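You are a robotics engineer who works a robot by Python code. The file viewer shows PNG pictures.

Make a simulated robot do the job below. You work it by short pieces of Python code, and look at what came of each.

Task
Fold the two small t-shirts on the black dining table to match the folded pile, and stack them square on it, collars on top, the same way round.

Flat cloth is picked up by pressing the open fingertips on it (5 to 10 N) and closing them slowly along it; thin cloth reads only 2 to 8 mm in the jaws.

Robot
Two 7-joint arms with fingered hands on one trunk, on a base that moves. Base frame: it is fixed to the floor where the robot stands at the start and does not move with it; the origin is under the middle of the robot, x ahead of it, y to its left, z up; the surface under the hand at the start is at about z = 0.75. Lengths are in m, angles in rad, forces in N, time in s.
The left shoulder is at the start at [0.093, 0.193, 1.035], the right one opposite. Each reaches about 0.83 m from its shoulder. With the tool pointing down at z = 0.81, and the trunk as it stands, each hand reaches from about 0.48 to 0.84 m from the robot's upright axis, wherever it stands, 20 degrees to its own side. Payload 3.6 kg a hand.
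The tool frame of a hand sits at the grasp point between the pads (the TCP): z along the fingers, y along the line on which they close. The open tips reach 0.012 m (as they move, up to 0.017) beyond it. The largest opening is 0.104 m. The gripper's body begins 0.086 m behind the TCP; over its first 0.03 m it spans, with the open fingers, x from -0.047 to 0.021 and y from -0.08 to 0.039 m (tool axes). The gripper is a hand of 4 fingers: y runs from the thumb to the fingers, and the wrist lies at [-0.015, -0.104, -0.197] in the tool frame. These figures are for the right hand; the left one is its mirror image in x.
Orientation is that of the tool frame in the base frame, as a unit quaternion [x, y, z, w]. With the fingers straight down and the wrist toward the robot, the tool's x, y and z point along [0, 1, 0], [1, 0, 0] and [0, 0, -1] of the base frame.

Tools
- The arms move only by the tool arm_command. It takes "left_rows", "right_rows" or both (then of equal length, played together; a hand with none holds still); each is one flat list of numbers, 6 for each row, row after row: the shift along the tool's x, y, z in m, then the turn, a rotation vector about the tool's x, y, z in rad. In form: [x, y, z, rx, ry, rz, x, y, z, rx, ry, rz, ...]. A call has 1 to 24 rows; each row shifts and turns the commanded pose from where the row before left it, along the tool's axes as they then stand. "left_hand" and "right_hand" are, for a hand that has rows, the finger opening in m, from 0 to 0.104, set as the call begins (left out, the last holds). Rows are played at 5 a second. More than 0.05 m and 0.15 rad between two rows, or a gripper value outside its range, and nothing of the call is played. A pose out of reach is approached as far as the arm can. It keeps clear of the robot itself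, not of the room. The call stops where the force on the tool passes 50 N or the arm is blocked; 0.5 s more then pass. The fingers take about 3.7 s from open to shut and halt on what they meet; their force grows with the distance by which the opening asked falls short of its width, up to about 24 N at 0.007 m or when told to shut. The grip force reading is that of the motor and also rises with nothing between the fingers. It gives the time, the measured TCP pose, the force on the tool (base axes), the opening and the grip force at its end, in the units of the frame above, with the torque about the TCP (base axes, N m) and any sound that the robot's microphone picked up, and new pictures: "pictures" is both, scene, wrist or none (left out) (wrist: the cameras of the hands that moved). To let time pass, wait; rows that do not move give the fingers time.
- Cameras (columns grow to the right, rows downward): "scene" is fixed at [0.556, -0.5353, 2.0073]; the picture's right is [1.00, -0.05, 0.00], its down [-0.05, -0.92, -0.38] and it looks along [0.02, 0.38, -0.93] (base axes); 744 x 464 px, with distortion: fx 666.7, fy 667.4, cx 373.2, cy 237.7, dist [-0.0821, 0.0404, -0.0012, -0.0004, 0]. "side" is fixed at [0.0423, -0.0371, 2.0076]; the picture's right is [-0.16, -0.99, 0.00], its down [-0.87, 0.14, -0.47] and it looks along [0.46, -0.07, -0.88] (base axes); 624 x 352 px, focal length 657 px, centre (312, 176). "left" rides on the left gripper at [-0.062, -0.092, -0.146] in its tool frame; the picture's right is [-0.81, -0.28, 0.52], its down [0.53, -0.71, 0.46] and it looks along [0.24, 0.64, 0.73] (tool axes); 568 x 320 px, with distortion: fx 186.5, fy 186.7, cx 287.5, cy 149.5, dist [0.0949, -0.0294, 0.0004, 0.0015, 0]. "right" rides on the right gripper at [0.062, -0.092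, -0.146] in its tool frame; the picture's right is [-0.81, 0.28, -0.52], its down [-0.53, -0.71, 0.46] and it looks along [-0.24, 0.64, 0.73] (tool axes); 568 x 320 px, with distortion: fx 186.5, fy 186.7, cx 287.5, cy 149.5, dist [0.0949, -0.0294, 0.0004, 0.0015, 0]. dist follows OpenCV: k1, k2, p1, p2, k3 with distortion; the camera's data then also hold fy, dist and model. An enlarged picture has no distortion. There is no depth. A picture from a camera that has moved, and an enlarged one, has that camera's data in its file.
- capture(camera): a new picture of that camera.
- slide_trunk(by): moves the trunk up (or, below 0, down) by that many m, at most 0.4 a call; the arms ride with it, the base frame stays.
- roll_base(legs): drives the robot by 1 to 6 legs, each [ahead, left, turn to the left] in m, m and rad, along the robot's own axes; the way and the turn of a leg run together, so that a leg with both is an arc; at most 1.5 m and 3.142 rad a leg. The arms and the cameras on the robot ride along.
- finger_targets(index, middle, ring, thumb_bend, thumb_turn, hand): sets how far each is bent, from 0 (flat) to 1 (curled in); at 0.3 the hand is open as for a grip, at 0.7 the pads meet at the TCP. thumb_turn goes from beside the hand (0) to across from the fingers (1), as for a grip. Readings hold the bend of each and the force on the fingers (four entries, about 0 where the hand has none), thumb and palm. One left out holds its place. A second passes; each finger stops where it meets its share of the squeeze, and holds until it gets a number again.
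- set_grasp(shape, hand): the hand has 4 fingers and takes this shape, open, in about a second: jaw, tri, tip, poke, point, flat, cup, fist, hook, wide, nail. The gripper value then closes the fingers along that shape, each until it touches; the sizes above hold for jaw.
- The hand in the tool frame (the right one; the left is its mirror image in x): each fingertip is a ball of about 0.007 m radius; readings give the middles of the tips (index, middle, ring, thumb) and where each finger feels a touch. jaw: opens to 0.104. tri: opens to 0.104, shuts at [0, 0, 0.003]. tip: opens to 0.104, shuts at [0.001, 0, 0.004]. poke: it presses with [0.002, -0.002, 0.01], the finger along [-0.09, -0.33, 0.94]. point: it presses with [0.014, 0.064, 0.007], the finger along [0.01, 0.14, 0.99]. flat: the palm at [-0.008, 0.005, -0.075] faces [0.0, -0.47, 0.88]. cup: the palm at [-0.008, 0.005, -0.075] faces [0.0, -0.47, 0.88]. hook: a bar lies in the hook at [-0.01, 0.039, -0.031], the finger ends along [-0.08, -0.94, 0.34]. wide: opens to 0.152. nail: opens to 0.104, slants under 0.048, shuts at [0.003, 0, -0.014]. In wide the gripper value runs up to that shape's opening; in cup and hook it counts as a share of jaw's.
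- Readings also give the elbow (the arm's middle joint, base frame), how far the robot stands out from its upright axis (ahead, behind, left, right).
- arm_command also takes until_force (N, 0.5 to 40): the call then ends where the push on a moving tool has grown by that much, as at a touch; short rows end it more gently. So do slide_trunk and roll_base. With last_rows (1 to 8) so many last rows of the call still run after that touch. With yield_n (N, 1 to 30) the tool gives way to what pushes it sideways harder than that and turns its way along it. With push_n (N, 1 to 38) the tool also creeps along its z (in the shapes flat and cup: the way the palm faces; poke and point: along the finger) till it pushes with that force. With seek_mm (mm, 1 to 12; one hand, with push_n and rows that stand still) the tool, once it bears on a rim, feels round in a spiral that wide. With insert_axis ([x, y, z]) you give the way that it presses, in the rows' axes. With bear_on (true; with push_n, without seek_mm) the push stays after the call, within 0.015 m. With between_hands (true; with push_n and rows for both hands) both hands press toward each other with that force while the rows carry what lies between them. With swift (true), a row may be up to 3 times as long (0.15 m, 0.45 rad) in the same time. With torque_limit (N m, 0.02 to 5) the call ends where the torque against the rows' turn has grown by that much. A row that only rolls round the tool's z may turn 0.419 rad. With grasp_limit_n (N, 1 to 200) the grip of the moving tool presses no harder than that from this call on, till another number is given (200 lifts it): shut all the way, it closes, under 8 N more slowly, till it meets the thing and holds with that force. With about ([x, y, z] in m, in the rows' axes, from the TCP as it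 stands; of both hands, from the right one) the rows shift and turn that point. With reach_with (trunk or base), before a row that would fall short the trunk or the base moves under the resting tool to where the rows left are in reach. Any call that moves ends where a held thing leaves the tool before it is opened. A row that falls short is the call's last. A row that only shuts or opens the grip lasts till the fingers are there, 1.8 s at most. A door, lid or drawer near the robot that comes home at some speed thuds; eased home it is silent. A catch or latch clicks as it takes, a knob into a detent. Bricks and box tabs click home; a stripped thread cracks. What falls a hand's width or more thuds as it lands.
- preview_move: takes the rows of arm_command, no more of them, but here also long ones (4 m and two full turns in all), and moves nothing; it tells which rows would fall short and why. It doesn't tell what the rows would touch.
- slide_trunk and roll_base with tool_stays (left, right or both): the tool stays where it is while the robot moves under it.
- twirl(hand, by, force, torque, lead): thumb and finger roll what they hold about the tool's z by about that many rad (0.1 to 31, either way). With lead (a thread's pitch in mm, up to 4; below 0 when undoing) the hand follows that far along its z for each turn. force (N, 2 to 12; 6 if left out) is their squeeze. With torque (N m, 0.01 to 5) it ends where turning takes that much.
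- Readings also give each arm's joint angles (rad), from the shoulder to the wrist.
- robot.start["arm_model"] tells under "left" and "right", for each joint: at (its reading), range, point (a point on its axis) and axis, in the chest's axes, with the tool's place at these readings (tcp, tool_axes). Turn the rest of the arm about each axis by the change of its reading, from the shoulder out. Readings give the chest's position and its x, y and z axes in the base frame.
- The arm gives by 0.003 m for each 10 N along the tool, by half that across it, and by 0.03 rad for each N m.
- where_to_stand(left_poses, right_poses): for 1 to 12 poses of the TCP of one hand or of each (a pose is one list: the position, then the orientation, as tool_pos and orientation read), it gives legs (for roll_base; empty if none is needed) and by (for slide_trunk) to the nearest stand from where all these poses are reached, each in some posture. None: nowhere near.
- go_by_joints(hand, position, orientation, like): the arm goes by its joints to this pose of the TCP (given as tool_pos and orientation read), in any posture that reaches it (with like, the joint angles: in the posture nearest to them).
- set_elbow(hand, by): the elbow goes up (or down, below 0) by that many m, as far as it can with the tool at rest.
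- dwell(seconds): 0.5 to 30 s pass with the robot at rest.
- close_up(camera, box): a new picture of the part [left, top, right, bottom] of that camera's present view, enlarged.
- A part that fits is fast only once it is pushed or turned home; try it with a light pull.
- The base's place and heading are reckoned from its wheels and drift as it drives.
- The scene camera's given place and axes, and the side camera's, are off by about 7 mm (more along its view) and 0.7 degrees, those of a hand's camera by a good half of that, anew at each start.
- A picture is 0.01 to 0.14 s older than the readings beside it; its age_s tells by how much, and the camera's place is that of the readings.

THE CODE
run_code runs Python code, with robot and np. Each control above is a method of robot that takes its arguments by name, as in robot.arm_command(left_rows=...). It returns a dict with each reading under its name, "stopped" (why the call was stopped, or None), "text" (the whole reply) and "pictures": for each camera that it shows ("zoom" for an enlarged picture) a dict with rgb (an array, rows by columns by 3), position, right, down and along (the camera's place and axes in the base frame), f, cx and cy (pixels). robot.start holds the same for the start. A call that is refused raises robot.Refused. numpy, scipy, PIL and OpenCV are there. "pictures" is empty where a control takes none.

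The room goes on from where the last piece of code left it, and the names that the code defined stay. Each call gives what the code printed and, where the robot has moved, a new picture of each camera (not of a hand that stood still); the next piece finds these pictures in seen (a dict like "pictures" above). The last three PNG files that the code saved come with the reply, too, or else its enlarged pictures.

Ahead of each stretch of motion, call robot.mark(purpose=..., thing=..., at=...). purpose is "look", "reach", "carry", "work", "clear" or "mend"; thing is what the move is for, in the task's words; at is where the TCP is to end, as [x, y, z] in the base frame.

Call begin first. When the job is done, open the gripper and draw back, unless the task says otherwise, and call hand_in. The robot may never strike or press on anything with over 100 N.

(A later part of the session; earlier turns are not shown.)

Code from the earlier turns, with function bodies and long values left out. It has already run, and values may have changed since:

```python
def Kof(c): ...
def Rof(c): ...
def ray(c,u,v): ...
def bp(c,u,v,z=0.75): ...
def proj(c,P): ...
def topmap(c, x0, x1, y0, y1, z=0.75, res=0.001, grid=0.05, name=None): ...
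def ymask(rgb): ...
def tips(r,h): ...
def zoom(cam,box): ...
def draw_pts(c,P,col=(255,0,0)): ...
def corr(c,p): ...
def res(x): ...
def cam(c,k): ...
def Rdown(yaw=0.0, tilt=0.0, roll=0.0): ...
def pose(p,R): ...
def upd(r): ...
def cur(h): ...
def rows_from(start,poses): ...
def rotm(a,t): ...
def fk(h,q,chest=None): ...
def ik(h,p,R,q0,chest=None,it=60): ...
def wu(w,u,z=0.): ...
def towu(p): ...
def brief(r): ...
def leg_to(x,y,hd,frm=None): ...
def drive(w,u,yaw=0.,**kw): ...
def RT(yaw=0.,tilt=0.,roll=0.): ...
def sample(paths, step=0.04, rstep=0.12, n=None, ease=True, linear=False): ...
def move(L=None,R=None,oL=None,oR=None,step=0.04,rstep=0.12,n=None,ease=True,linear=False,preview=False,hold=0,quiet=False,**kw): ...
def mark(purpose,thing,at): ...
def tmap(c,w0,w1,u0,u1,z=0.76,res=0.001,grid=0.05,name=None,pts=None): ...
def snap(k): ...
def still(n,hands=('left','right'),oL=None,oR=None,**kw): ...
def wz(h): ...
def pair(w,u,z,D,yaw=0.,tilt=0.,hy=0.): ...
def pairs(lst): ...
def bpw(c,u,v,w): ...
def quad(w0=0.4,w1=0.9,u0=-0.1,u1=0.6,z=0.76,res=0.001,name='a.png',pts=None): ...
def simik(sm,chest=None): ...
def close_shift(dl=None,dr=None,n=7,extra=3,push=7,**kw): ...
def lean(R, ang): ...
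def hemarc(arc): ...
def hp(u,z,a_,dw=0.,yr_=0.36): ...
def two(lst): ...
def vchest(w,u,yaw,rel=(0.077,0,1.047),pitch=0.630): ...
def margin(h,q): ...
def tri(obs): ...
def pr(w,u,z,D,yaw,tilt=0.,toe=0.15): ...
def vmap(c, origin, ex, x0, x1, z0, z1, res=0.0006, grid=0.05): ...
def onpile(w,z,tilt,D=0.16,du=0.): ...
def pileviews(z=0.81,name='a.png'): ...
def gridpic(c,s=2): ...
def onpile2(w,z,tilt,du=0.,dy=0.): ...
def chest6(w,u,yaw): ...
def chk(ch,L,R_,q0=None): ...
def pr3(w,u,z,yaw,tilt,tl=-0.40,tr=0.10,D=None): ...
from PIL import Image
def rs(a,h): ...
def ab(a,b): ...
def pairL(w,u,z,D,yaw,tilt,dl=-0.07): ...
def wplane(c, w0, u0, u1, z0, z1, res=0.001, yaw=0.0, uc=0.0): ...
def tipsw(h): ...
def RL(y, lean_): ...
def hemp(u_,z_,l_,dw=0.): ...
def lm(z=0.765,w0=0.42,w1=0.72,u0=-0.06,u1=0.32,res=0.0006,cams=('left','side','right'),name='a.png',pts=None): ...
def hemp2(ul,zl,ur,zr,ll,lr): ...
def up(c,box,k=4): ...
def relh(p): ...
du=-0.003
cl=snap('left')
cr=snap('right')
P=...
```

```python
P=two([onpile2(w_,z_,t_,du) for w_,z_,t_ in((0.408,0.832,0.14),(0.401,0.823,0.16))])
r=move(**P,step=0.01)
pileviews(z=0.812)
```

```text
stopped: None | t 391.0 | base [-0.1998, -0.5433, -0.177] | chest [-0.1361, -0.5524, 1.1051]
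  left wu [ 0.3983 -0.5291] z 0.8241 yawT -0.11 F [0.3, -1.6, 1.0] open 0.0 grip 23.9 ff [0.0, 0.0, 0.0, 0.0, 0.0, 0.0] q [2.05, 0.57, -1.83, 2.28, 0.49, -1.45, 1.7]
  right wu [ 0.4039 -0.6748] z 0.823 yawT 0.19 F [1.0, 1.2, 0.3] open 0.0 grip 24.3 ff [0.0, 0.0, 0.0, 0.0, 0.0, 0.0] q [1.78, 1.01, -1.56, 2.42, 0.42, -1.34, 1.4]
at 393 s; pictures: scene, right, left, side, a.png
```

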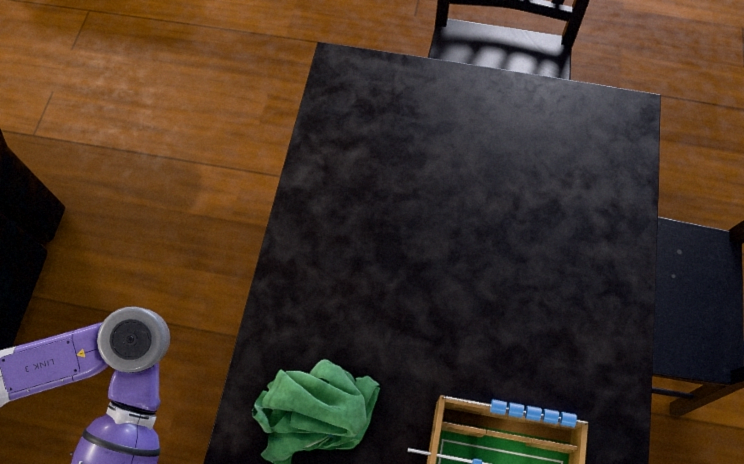

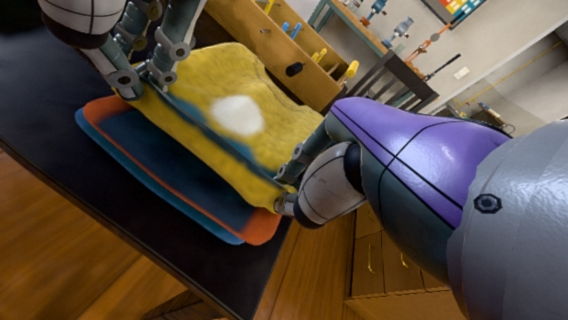

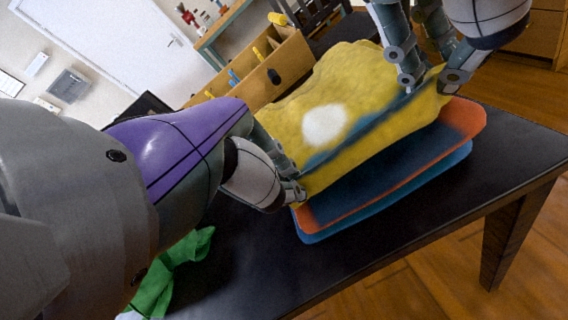

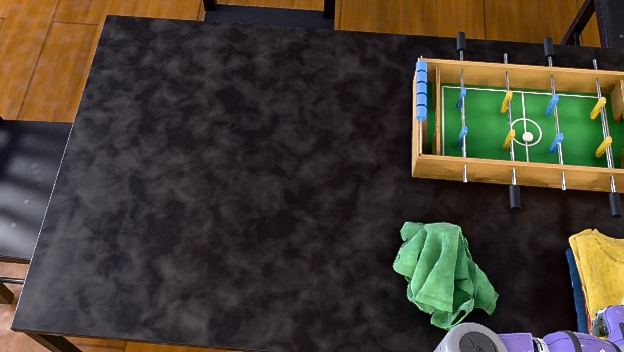

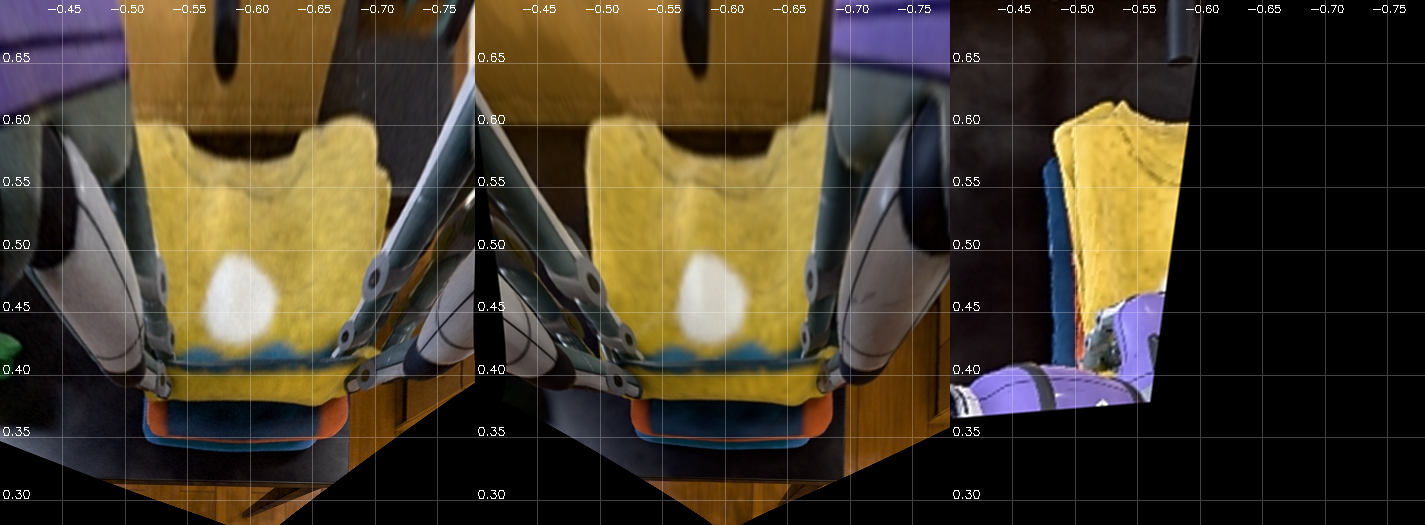

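```python
mark('clear','yellow t-shirt',wu(0.40,-0.6,0.93))
r=move(**two([onpile2(0.379,0.826,0.08,du)]),oL=0.04,oR=0.04,n=7,ease=False,quiet=True)
P=two([onpile2(0.379,0.86,0.05,du),pr(0.42,-0.59,0.94,0.19,0.04,0.0)])
move(**P,preview=True)
r=move(**P)
pileviews(z=0.812)
```

```text
N 4 ['every row is in reach']
stopped: None | t 398.0 | base [-0.1998, -0.5433, -0.177] | chest [-0.136, -0.5524, 1.1048]
  left wu [ 0.4161 -0.4954] z 0.9395 yawT -0.11 F [0.2, -0.3, 0.2] open 0.0409 grip 0.1 ff [0.0, 0.0, 0.0, 0.1, 0.0, 0.0] q [2.3, 0.68, -1.58, 2.2, 1.08, -1.43, 1.39]
  right wu [ 0.424  -0.6843] z 0.9386 yawT 0.19 F [0.0, 0.2, -0.2] open 0.0392 grip 0.0 ff [0.0, 0.0, 0.1, 0.1, 0.0, 0.1] q [2.1, 0.98, -1.35, 2.29, 1.07, -1.46, 1.17]
at 398 s; pictures: scene, right, left, side, a.png
```

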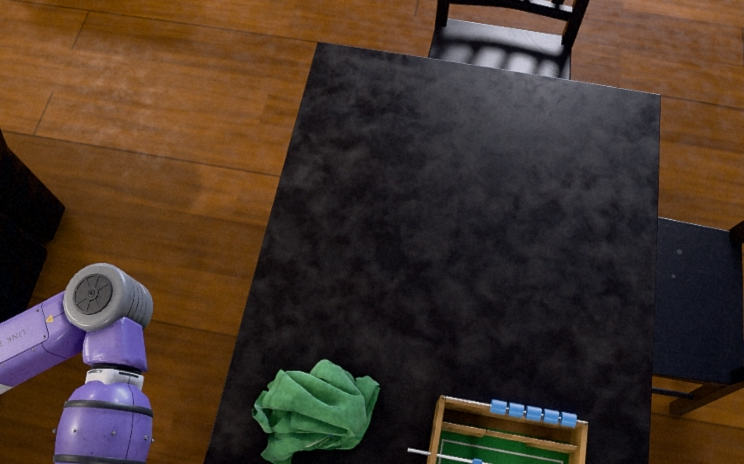

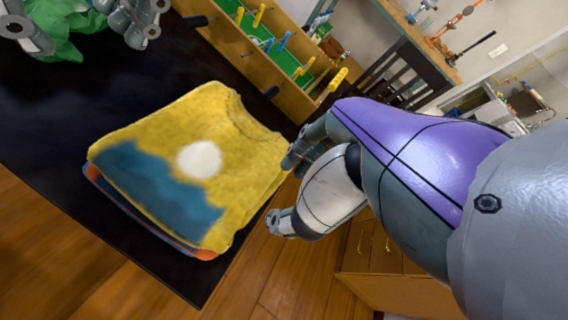

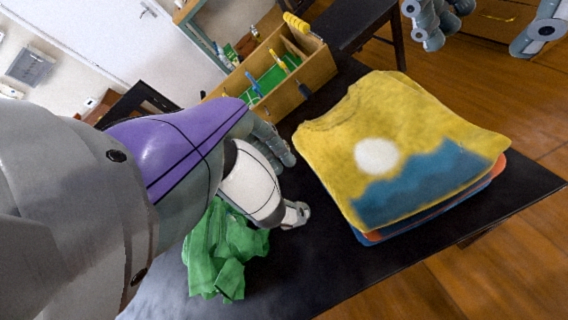

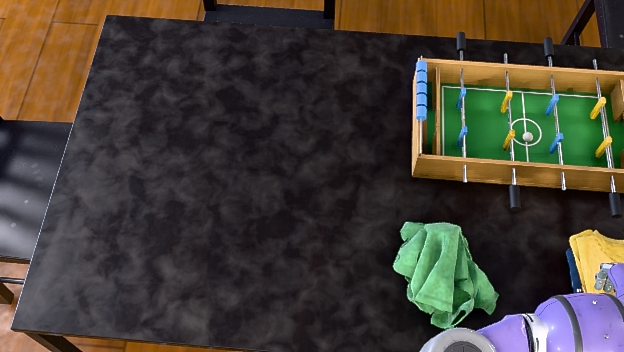

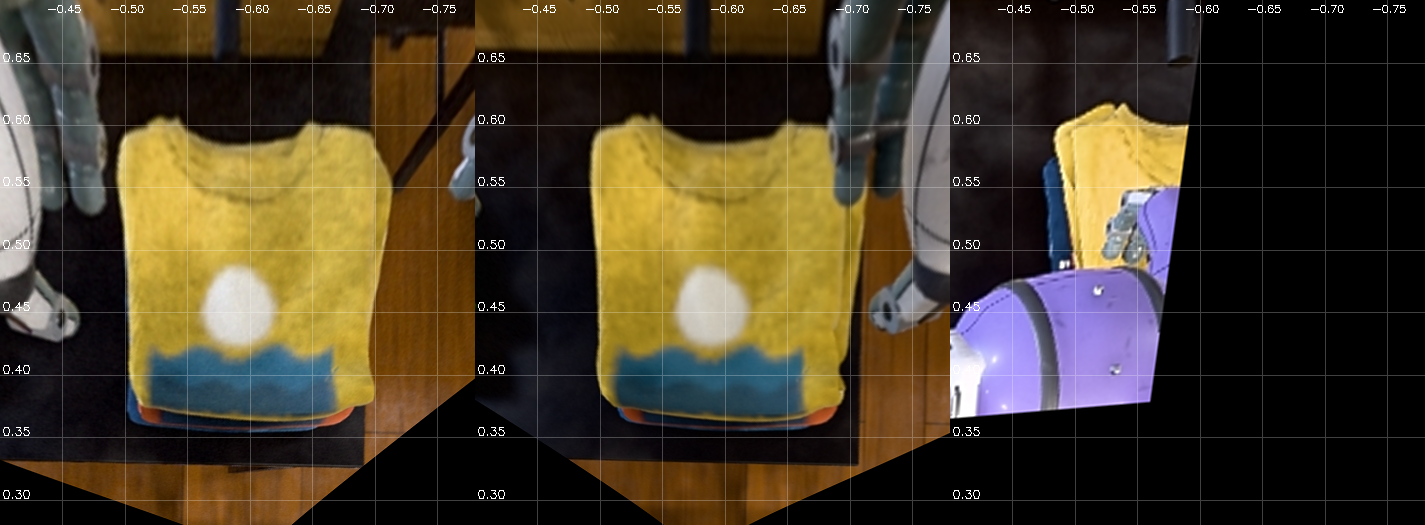

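```python
z1=zoom('side',[370,210,520,340]); z2=zoom('scene',[230,350,400,464]); z3=zoom('left',[150,180,300,320])
Image.fromarray(rs(z1['rgb'],900)).save('a.png'); Image.fromarray(rs(z2['rgb'],900)).save('b.png'); Image.fromarray(rs(z3['rgb'],700)).save('c.png')
```

```text
at 398 s; pictures: a.png, b.png, c.png
```

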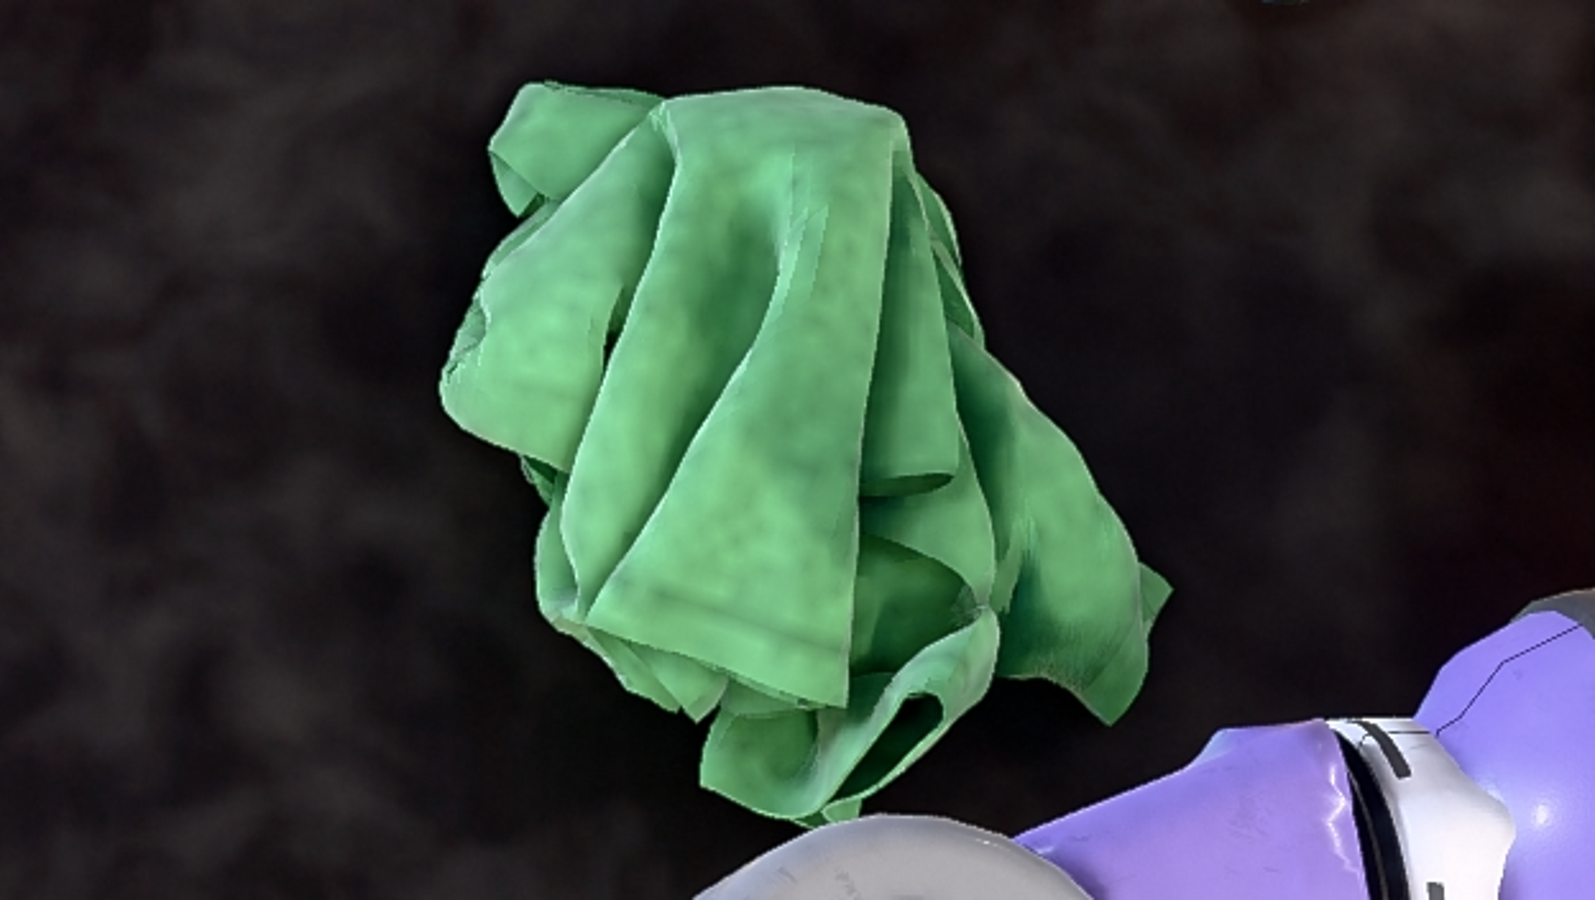

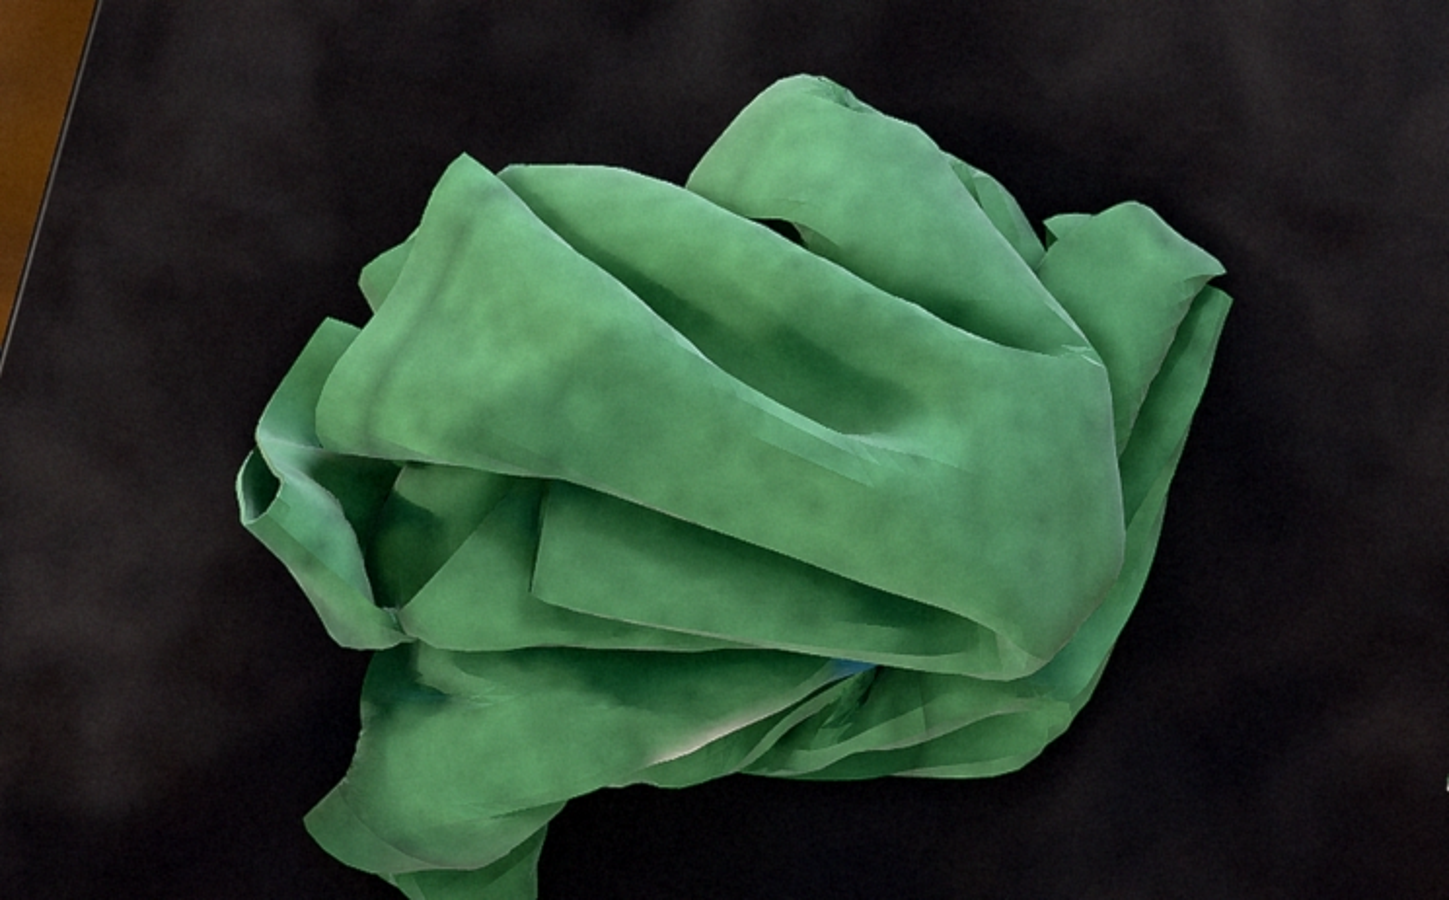

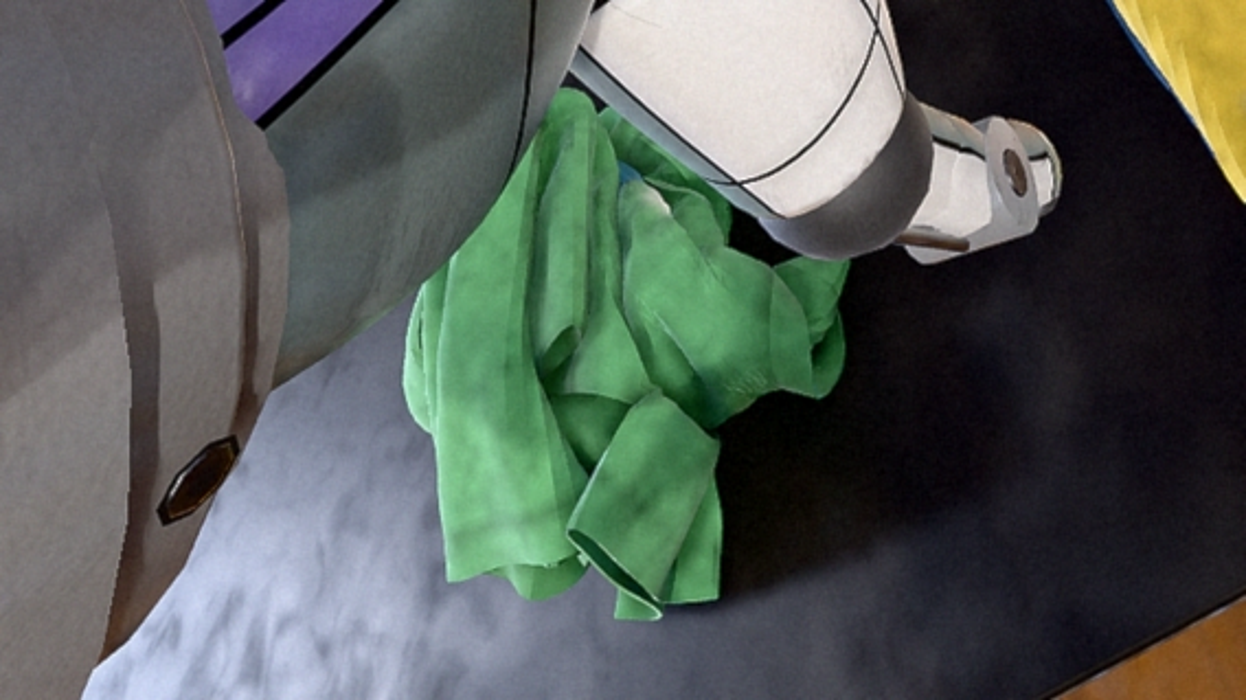

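```python
cl=snap('left'); cs=snap('scene'); cd=snap('side')
Image.fromarray(np.hstack([up(cd,[385,215,505,335],7),up(cs,[245,352,385,464],7)[:784].repeat(1,0) if False else np.vstack([up(cs,[245,352,385,464],7),np.zeros((56,980,3),np.uint8)])])).save('a.png')
Image.fromarray(up(cl,[170,190,290,310],7)).save('b.png')
```

```text
at 398 s; pictures: a.png, b.png
```

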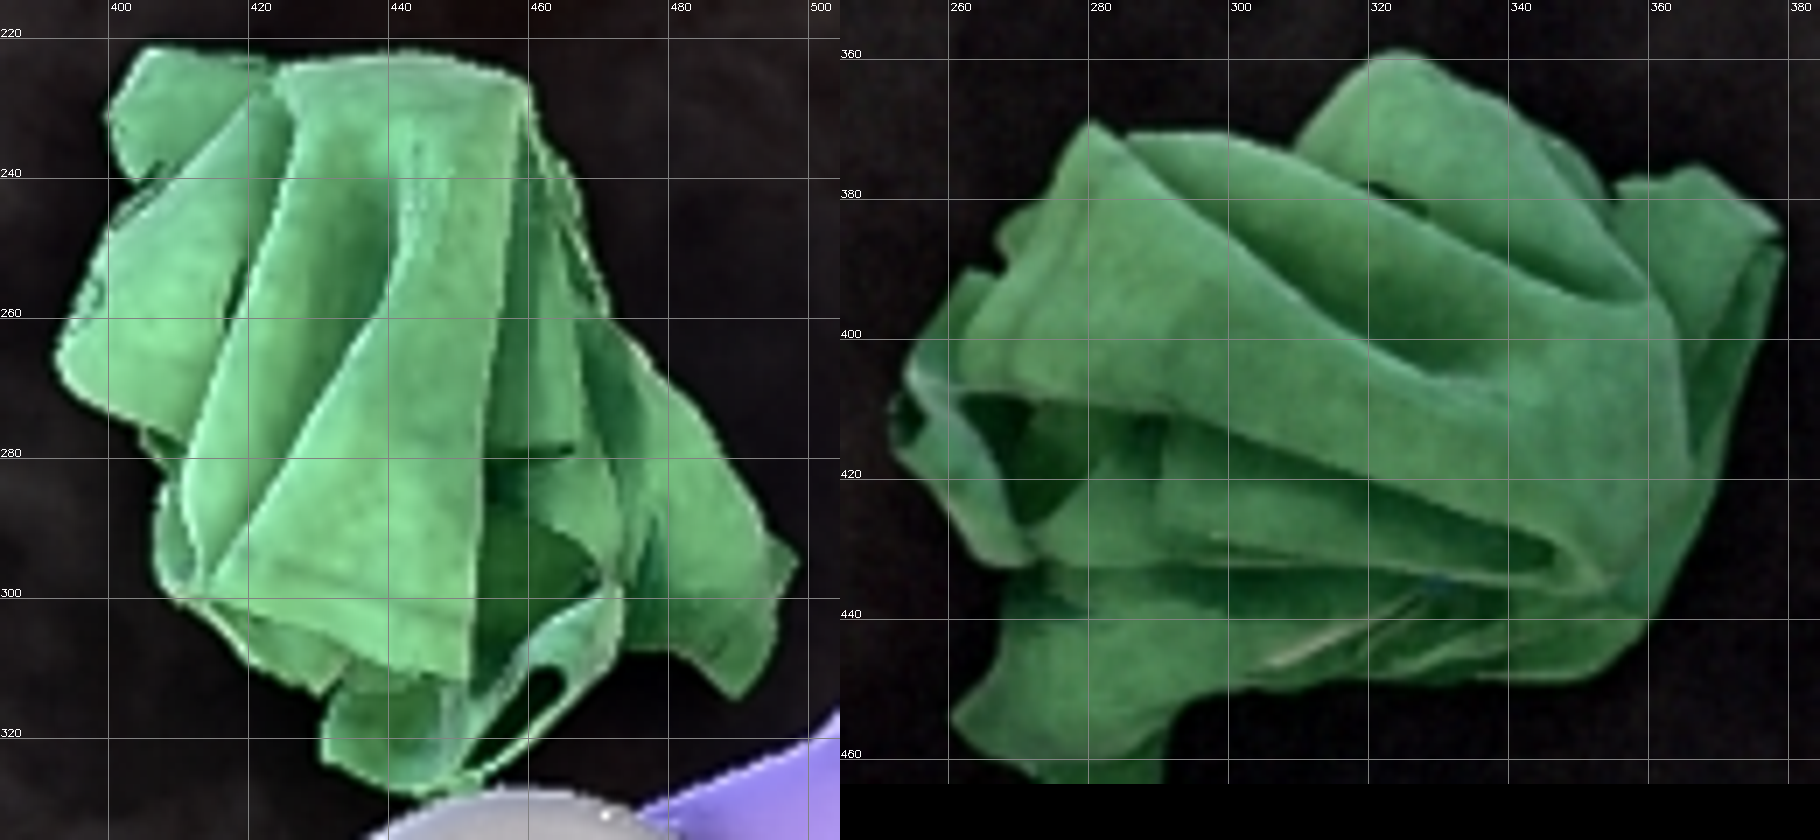

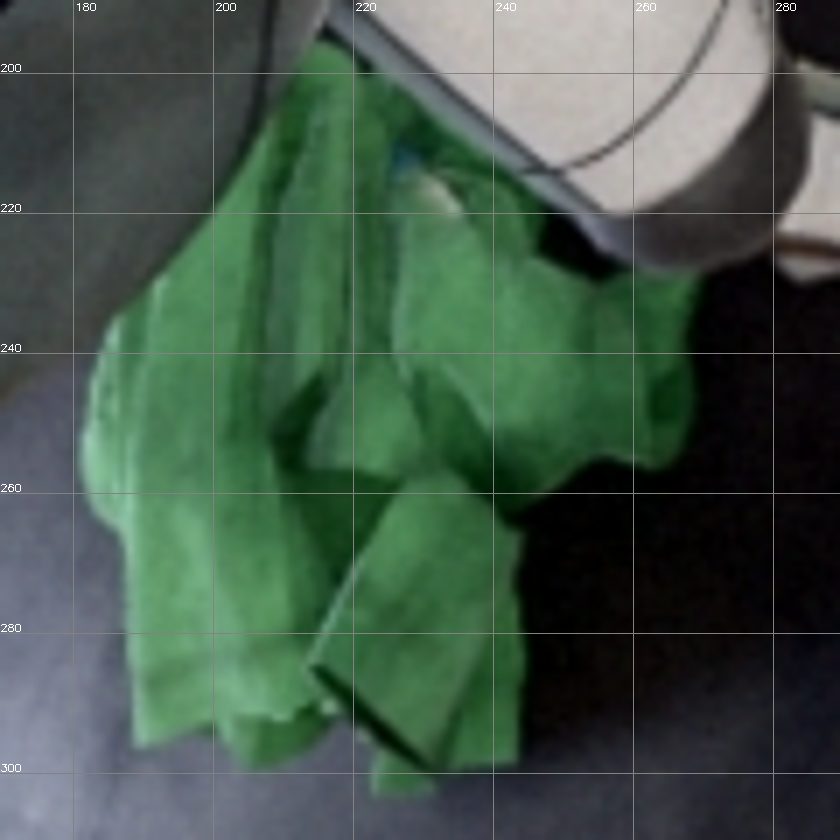

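```python
pts={'panelL':[(cd,(413,299)),(cs,(280.5,369)),(cl,(189,296))],
'panelL2':[(cd,(413,299)),(cs,(280.5,369))],
'panelR':[(cd,(451,311.5)),(cs,(262,406))],
'loop':[(cd,(466,278)),(cs,(289,428))],
'armpit':[(cd,(471,298)),(cs,(272,432))],
'collartip1':[(cd,(489.5,314)),(cs,(260.5,454))],
'sleeveL':[(cd,(430,323)),(cs,(263,390))],
'under':[(cd,(430,313.5)),(cs,(267,385))],
'apexR':[(cd,(459,227)),(cs,(365,424))],
'apexL':[(cd,(424,225)),(cs,(361,393))],
'leftlobe':[(cd,(393,265)),(cs,(324,359))],
'farlobe':[(cd,(406,222)),(cs,(378,384))]}
for k,v in pts.items(): print(k,*tri(v))
Image.fromarray(np.hstack([tmap(c_,0.36,0.68,-0.40,-0.08,z=0.795,res=0.0005) for c_ in(cd,cs,cl)])).save('a.png')
```

```text
panelL [ 0.4477 -0.1819  0.8008] [0.8 0.4 0.6]
panelL2 [ 0.448  -0.1819  0.8033] [0.4 0.4]
panelR [ 0.4303 -0.2531  0.8016] [0.2 0.2]
loop [ 0.4906 -0.2809  0.8205] [1.5 1.6]
armpit [ 0.4592 -0.2926  0.801 ] [1. 1.]
collartip1 [ 0.4418 -0.3329  0.7689] [0.2 0.2]
sleeveL [ 0.4171 -0.2199  0.7613] [0.1 0.1]
under [ 0.4274 -0.2145  0.7905] [0.5 0.5]
apexR [ 0.6105 -0.2607  0.8054] [6.3 7.1]
apexL [ 0.5997 -0.1998  0.8115] [0.4 0.4]
leftlobe [ 0.5199 -0.145   0.7842] [0.7 0.7]
farlobe [ 0.6252 -0.17    0.7637] [0.2 0.3]
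at 398 s; pictures: a.png
```

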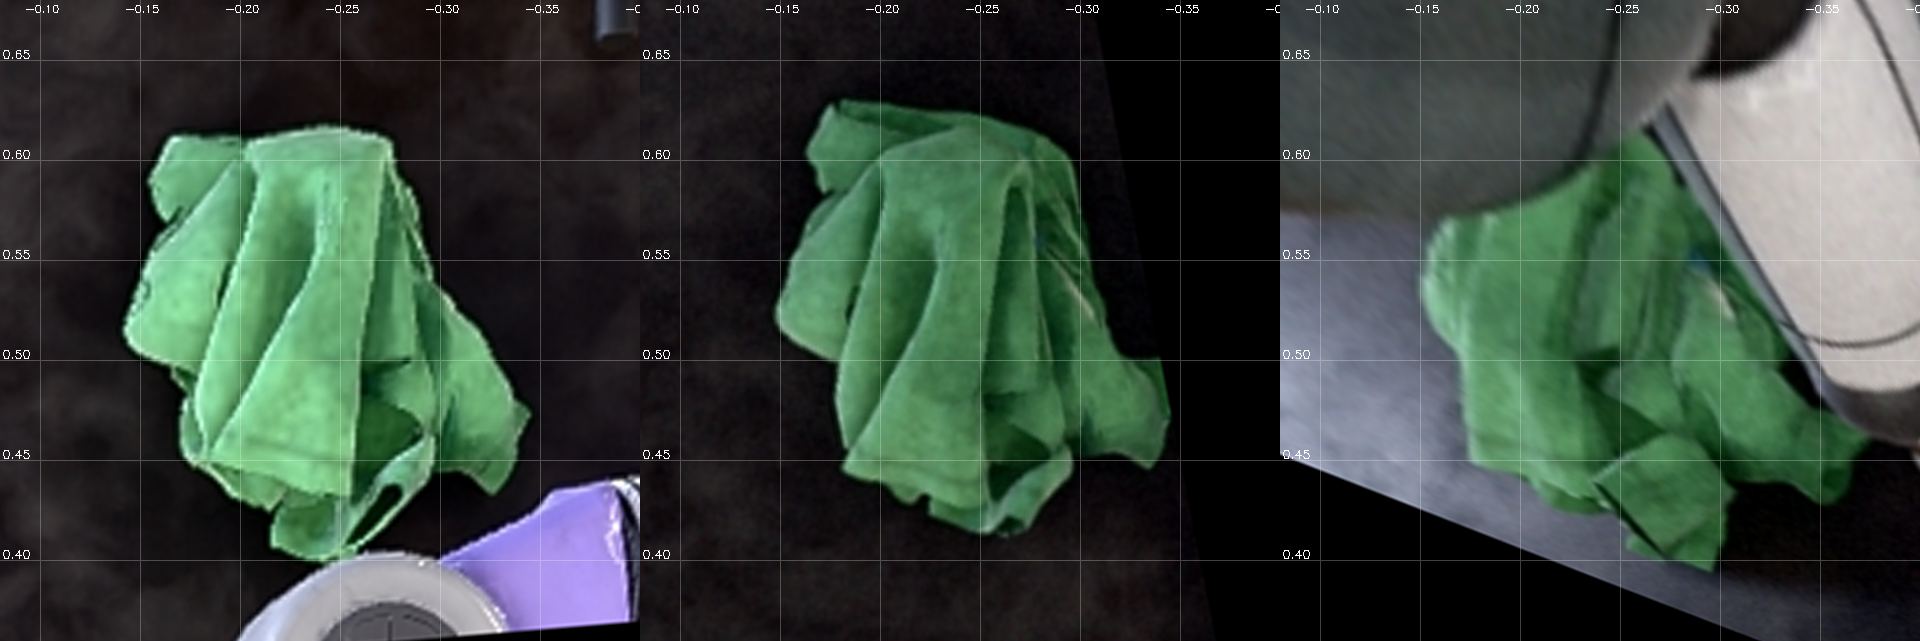

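```python
mark('reach','green t-shirt',wu(0.474,-0.234,0.77))
drive(-0.05,-0.225,0.0)
z1=zoom('left',[290,40,540,260]); z2=zoom('right',[60,40,310,260])
Image.fromarray(rs(z1['rgb'],900)).save('a.png'); Image.fromarray(rs(z2['rgb'],900)).save('b.png')
lm(z=0.795,w0=0.36,w1=0.68,u0=-0.40,u1=-0.08,res=0.0005,cams=('left','right','scene'),name='c.png')
```

```text
stopped: None | t 401.7 | base [-0.1051, -0.206, -0.24] | chest [-0.0407, -0.223, 1.1048]
  left wu [ 0.4338 -0.1791] z 0.9396 yawT -0.17 F [0.1, -0.2, 0.4] open 0.0409 grip 0.1 ff [0.0, 0.0, 0.0, 0.1, 0.1, 0.0] q [2.3, 0.68, -1.58, 2.2, 1.08, -1.43, 1.39]
  right wu [ 0.4302 -0.3682] z 0.9385 yawT 0.13 F [0.1, 0.3, -0.1] open 0.0392 grip 0.0 ff [0.1, 0.0, 0.0, 0.0, 0.1, 0.0] q [2.1, 0.98, -1.35, 2.29, 1.07, -1.46, 1.17]
at 402 s; pictures: scene, right, left, side, a.png, b.png, c.png
```

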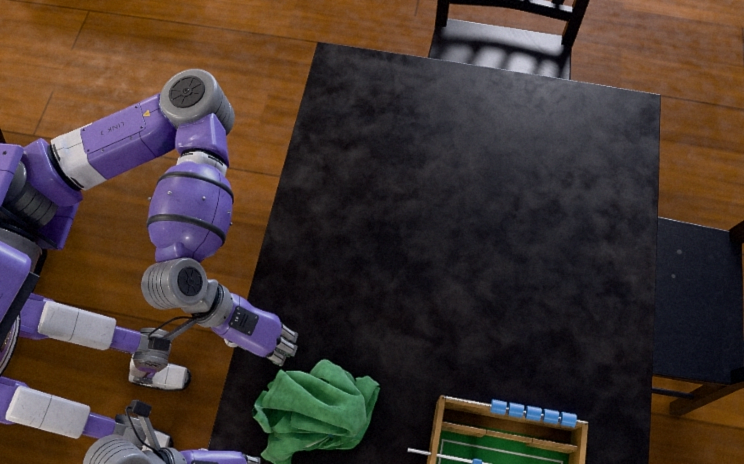

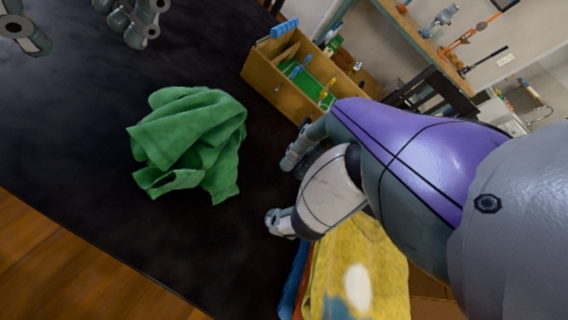

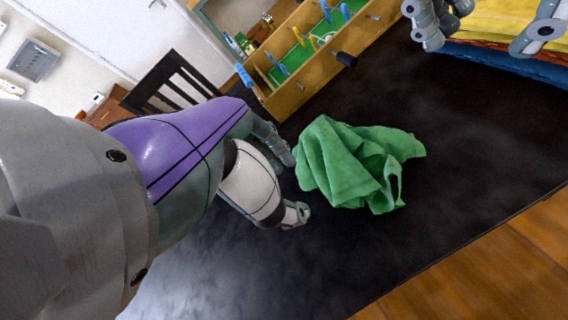

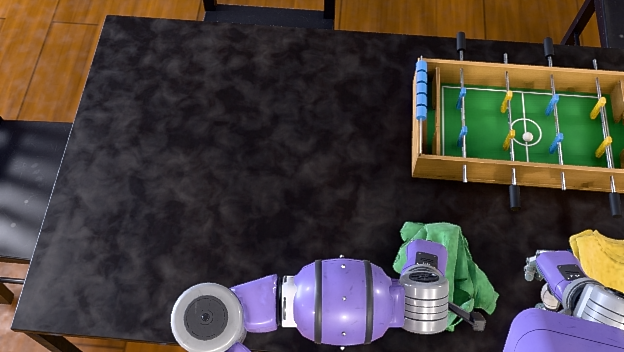

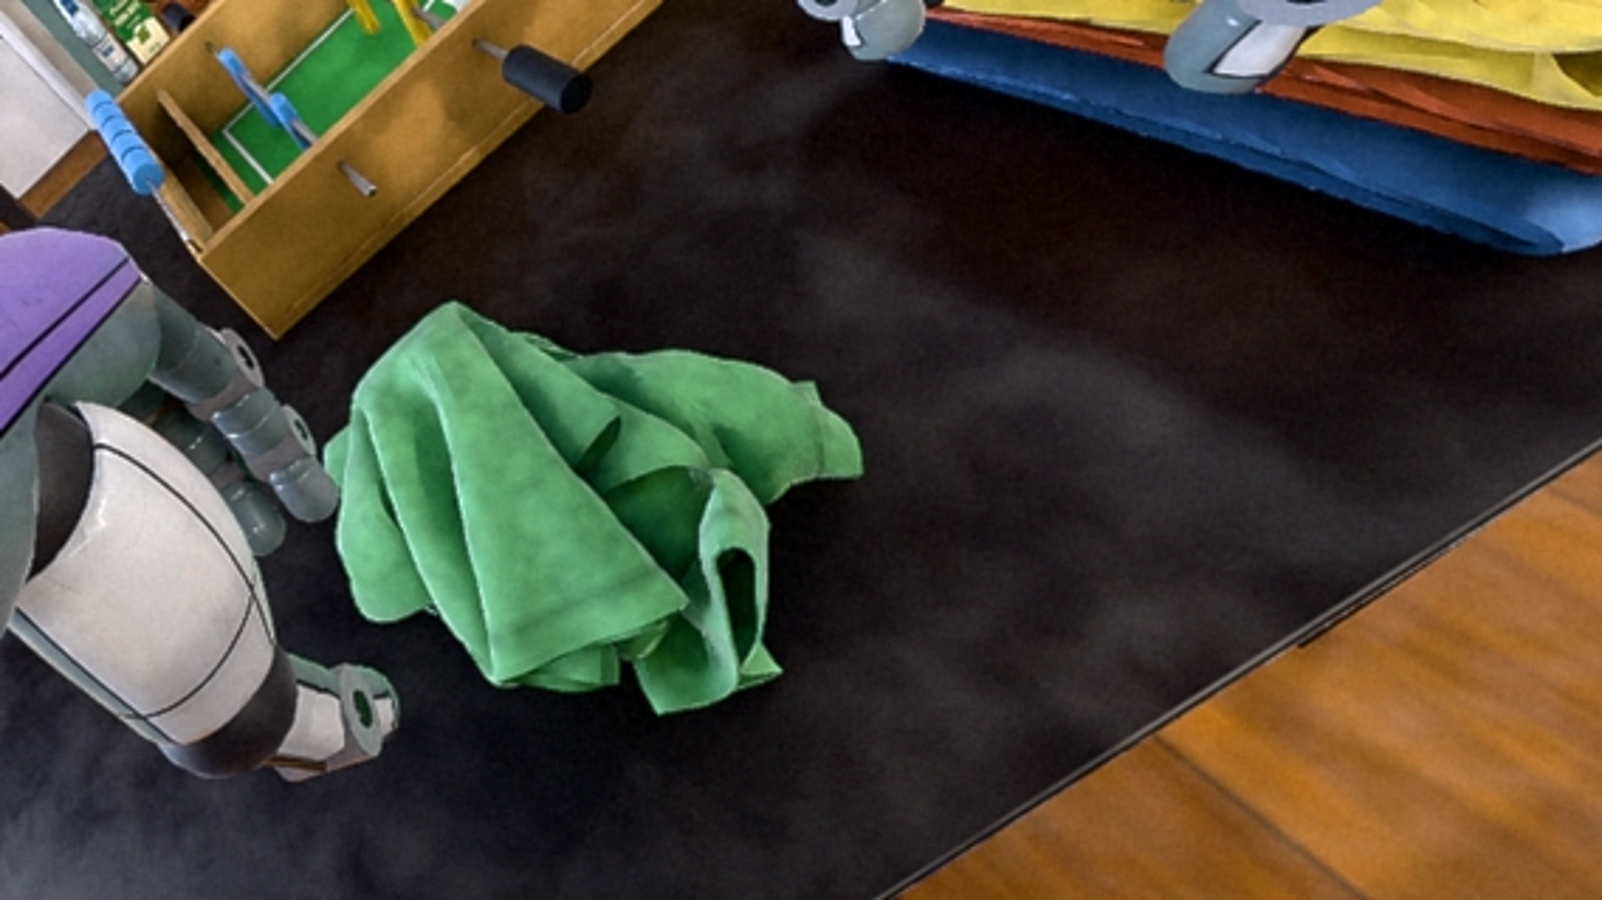

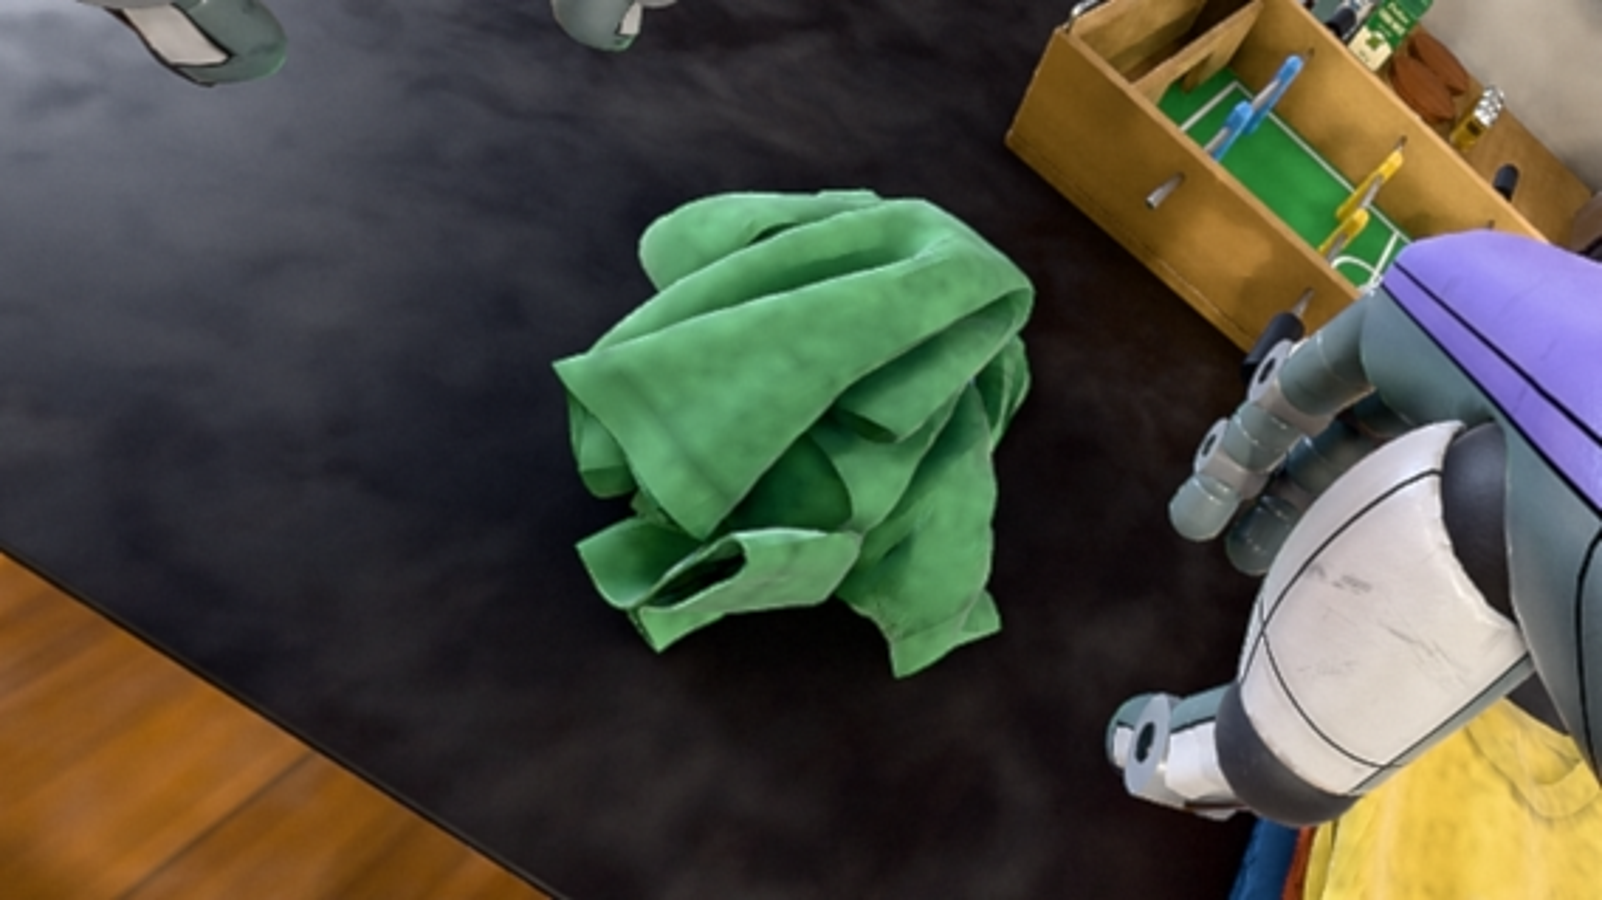

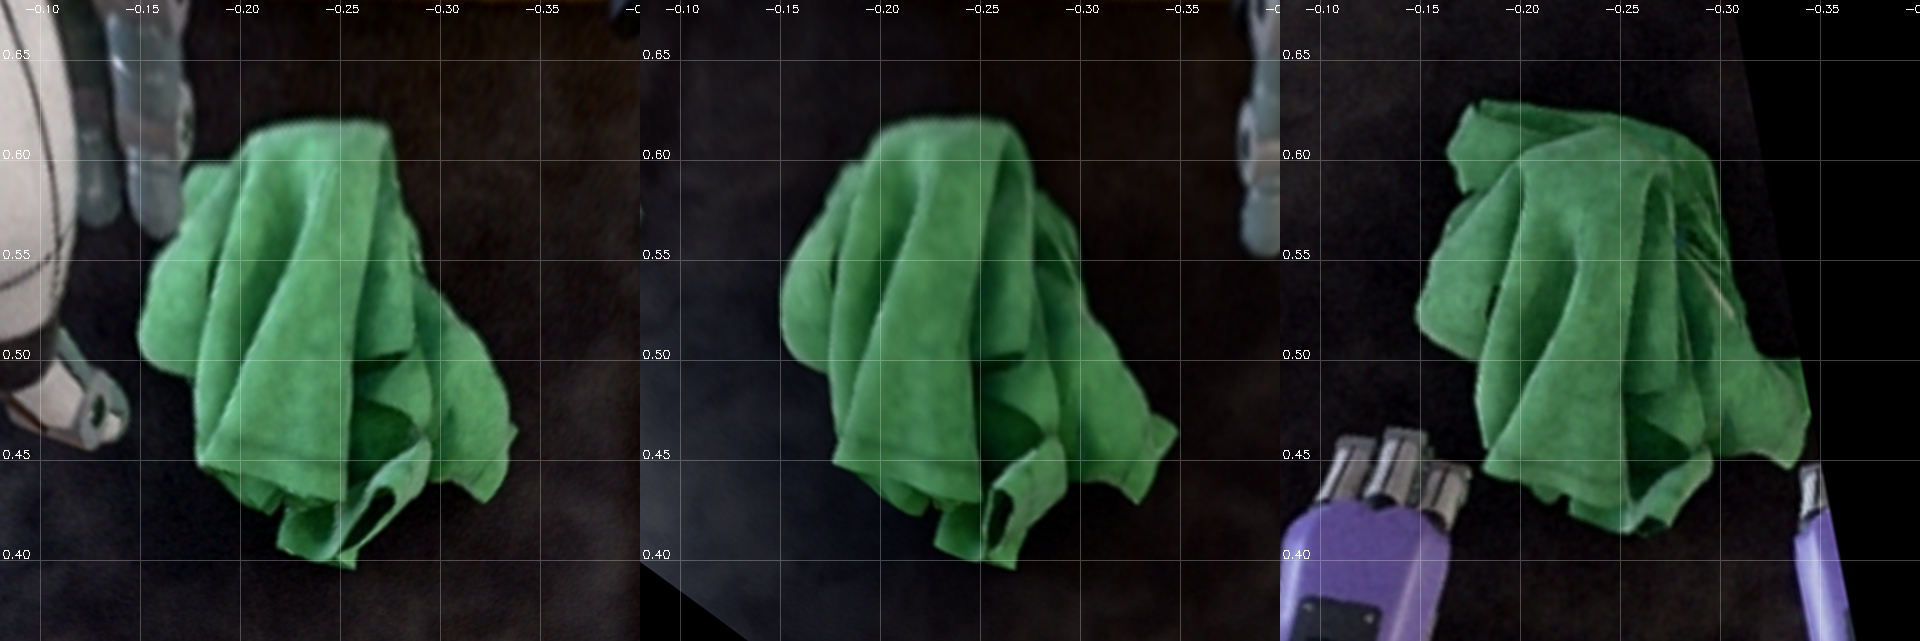

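```python
pG=np.array([0.467,-0.234])
L=[(wu(0.455,-0.22,0.87),RT(-0.17)),(wu(*pG,0.82),RT(-0.15)),(wu(*pG,0.787),RT(-0.15))]
R_=[(wu(0.43,-0.42,0.94),RT(0.13))]
move(L=L,R=R_,preview=True)
r=move(L=L,R=R_,oL=0.036,step=0.025,quiet=True)
still(7,hands=('left',),push_n=6)
print(tipsw('left'))
z2=zoom('right',[60,40,310,260])
Image.fromarray(np.hstack([rs(wz('left'),500),rs(z2['rgb'],500)])).save('a.png')
```

```text
Traceback (most recent call last):
  File "code127", line 4, in <module>
    move(L=L,R=R_,preview=True)
    ~~~~^^^^^^^^^^^^^^^^^^^^^^^
  File "code11", line 43, in move
    sm=sample(paths,step,rstep,n,ease,linear)
  File "code11", line 22, in sample
    seg=np.array([max(max(np.linalg.norm(full[h][i+1][0]-full[h][i][0])/step,np.linalg.norm(Rot.from_matrix(full[h][i][1].T@full[h][i+1][1]).as_rotvec())/rstep) for h in hs) for i in range(m-1)])+1e-3
                  ~~~^^^^^^^^^^^^^^^^^^^^^^^^^^^^^^^^^^^^^^^^^^^^^^^^^^^^^^^^^^^^^^^^^^^^^^^^^^^^^^^^^^^^^^^^^^^^^^^^^^^^^^^^^^^^^^^^^^^^^^^^^^^^^^^^^^^^^^^^^^^^^^^^^^^^^^^^
  File "code11", line 22, in <genexpr>
    seg=np.array([max(max(np.linalg.norm(full[h][i+1][0]-full[h][i][0])/step,np.linalg.norm(Rot.from_matrix(full[h][i][1].T@full[h][i+1][1]).as_rotvec())/rstep) for h in hs) for i in range(m-1)])+1e-3
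                                         ~~~~~~~^^^^^
IndexError: list index out of range
at 402 s; pictures: none, as the robot has not moved
```

```python
R_=[(wu(0.43,-0.40,0.94),RT(0.13)),(wu(0.43,-0.42,0.94),RT(0.13)),(wu(0.43,-0.425,0.94),RT(0.13))]
move(L=L,R=R_,preview=True)
r=move(L=L,R=R_,oL=0.036,step=0.025,quiet=True)
still(7,hands=('left',),push_n=6)
print(tipsw('left'))
z2=zoom('right',[60,40,310,260])
Image.fromarray(np.hstack([rs(wz('left'),500),rs(z2['rgb'],500)])).save('a.png')
```

```text
N 5 ['every row is in reach']
stopped: None | t 406.1 | base [-0.105, -0.2057, -0.24] | chest [-0.0408, -0.2225, 1.1046]
  left wu [ 0.4677 -0.2339] z 0.7843 yawT -0.16 F [-0.1, 0.0, 4.8] open 0.0343 grip 0.1 ff [0.1, 0.1, 0.0, 0.0, 0.1, 0.1] q [2.01, 0.45, -1.78, 1.92, 0.69, -1.28, 1.53]
  right wu [ 0.4296 -0.4241] z 0.9401 yawT 0.13 F [0.2, 0.6, -0.1] open 0.0392 grip 0.0 ff [0.0, 0.1, 0.0, 0.1, 0.0, 0.0] q [2.07, 1.17, -1.32, 2.28, 1.13, -1.37, 1.0]
[[0.491, -0.244, 0.781], [0.494, -0.227, 0.78], [0.497, -0.21, 0.785], [0.442, -0.229, 0.781]]
at 408 s; pictures: scene, right, left, side, a.png
```

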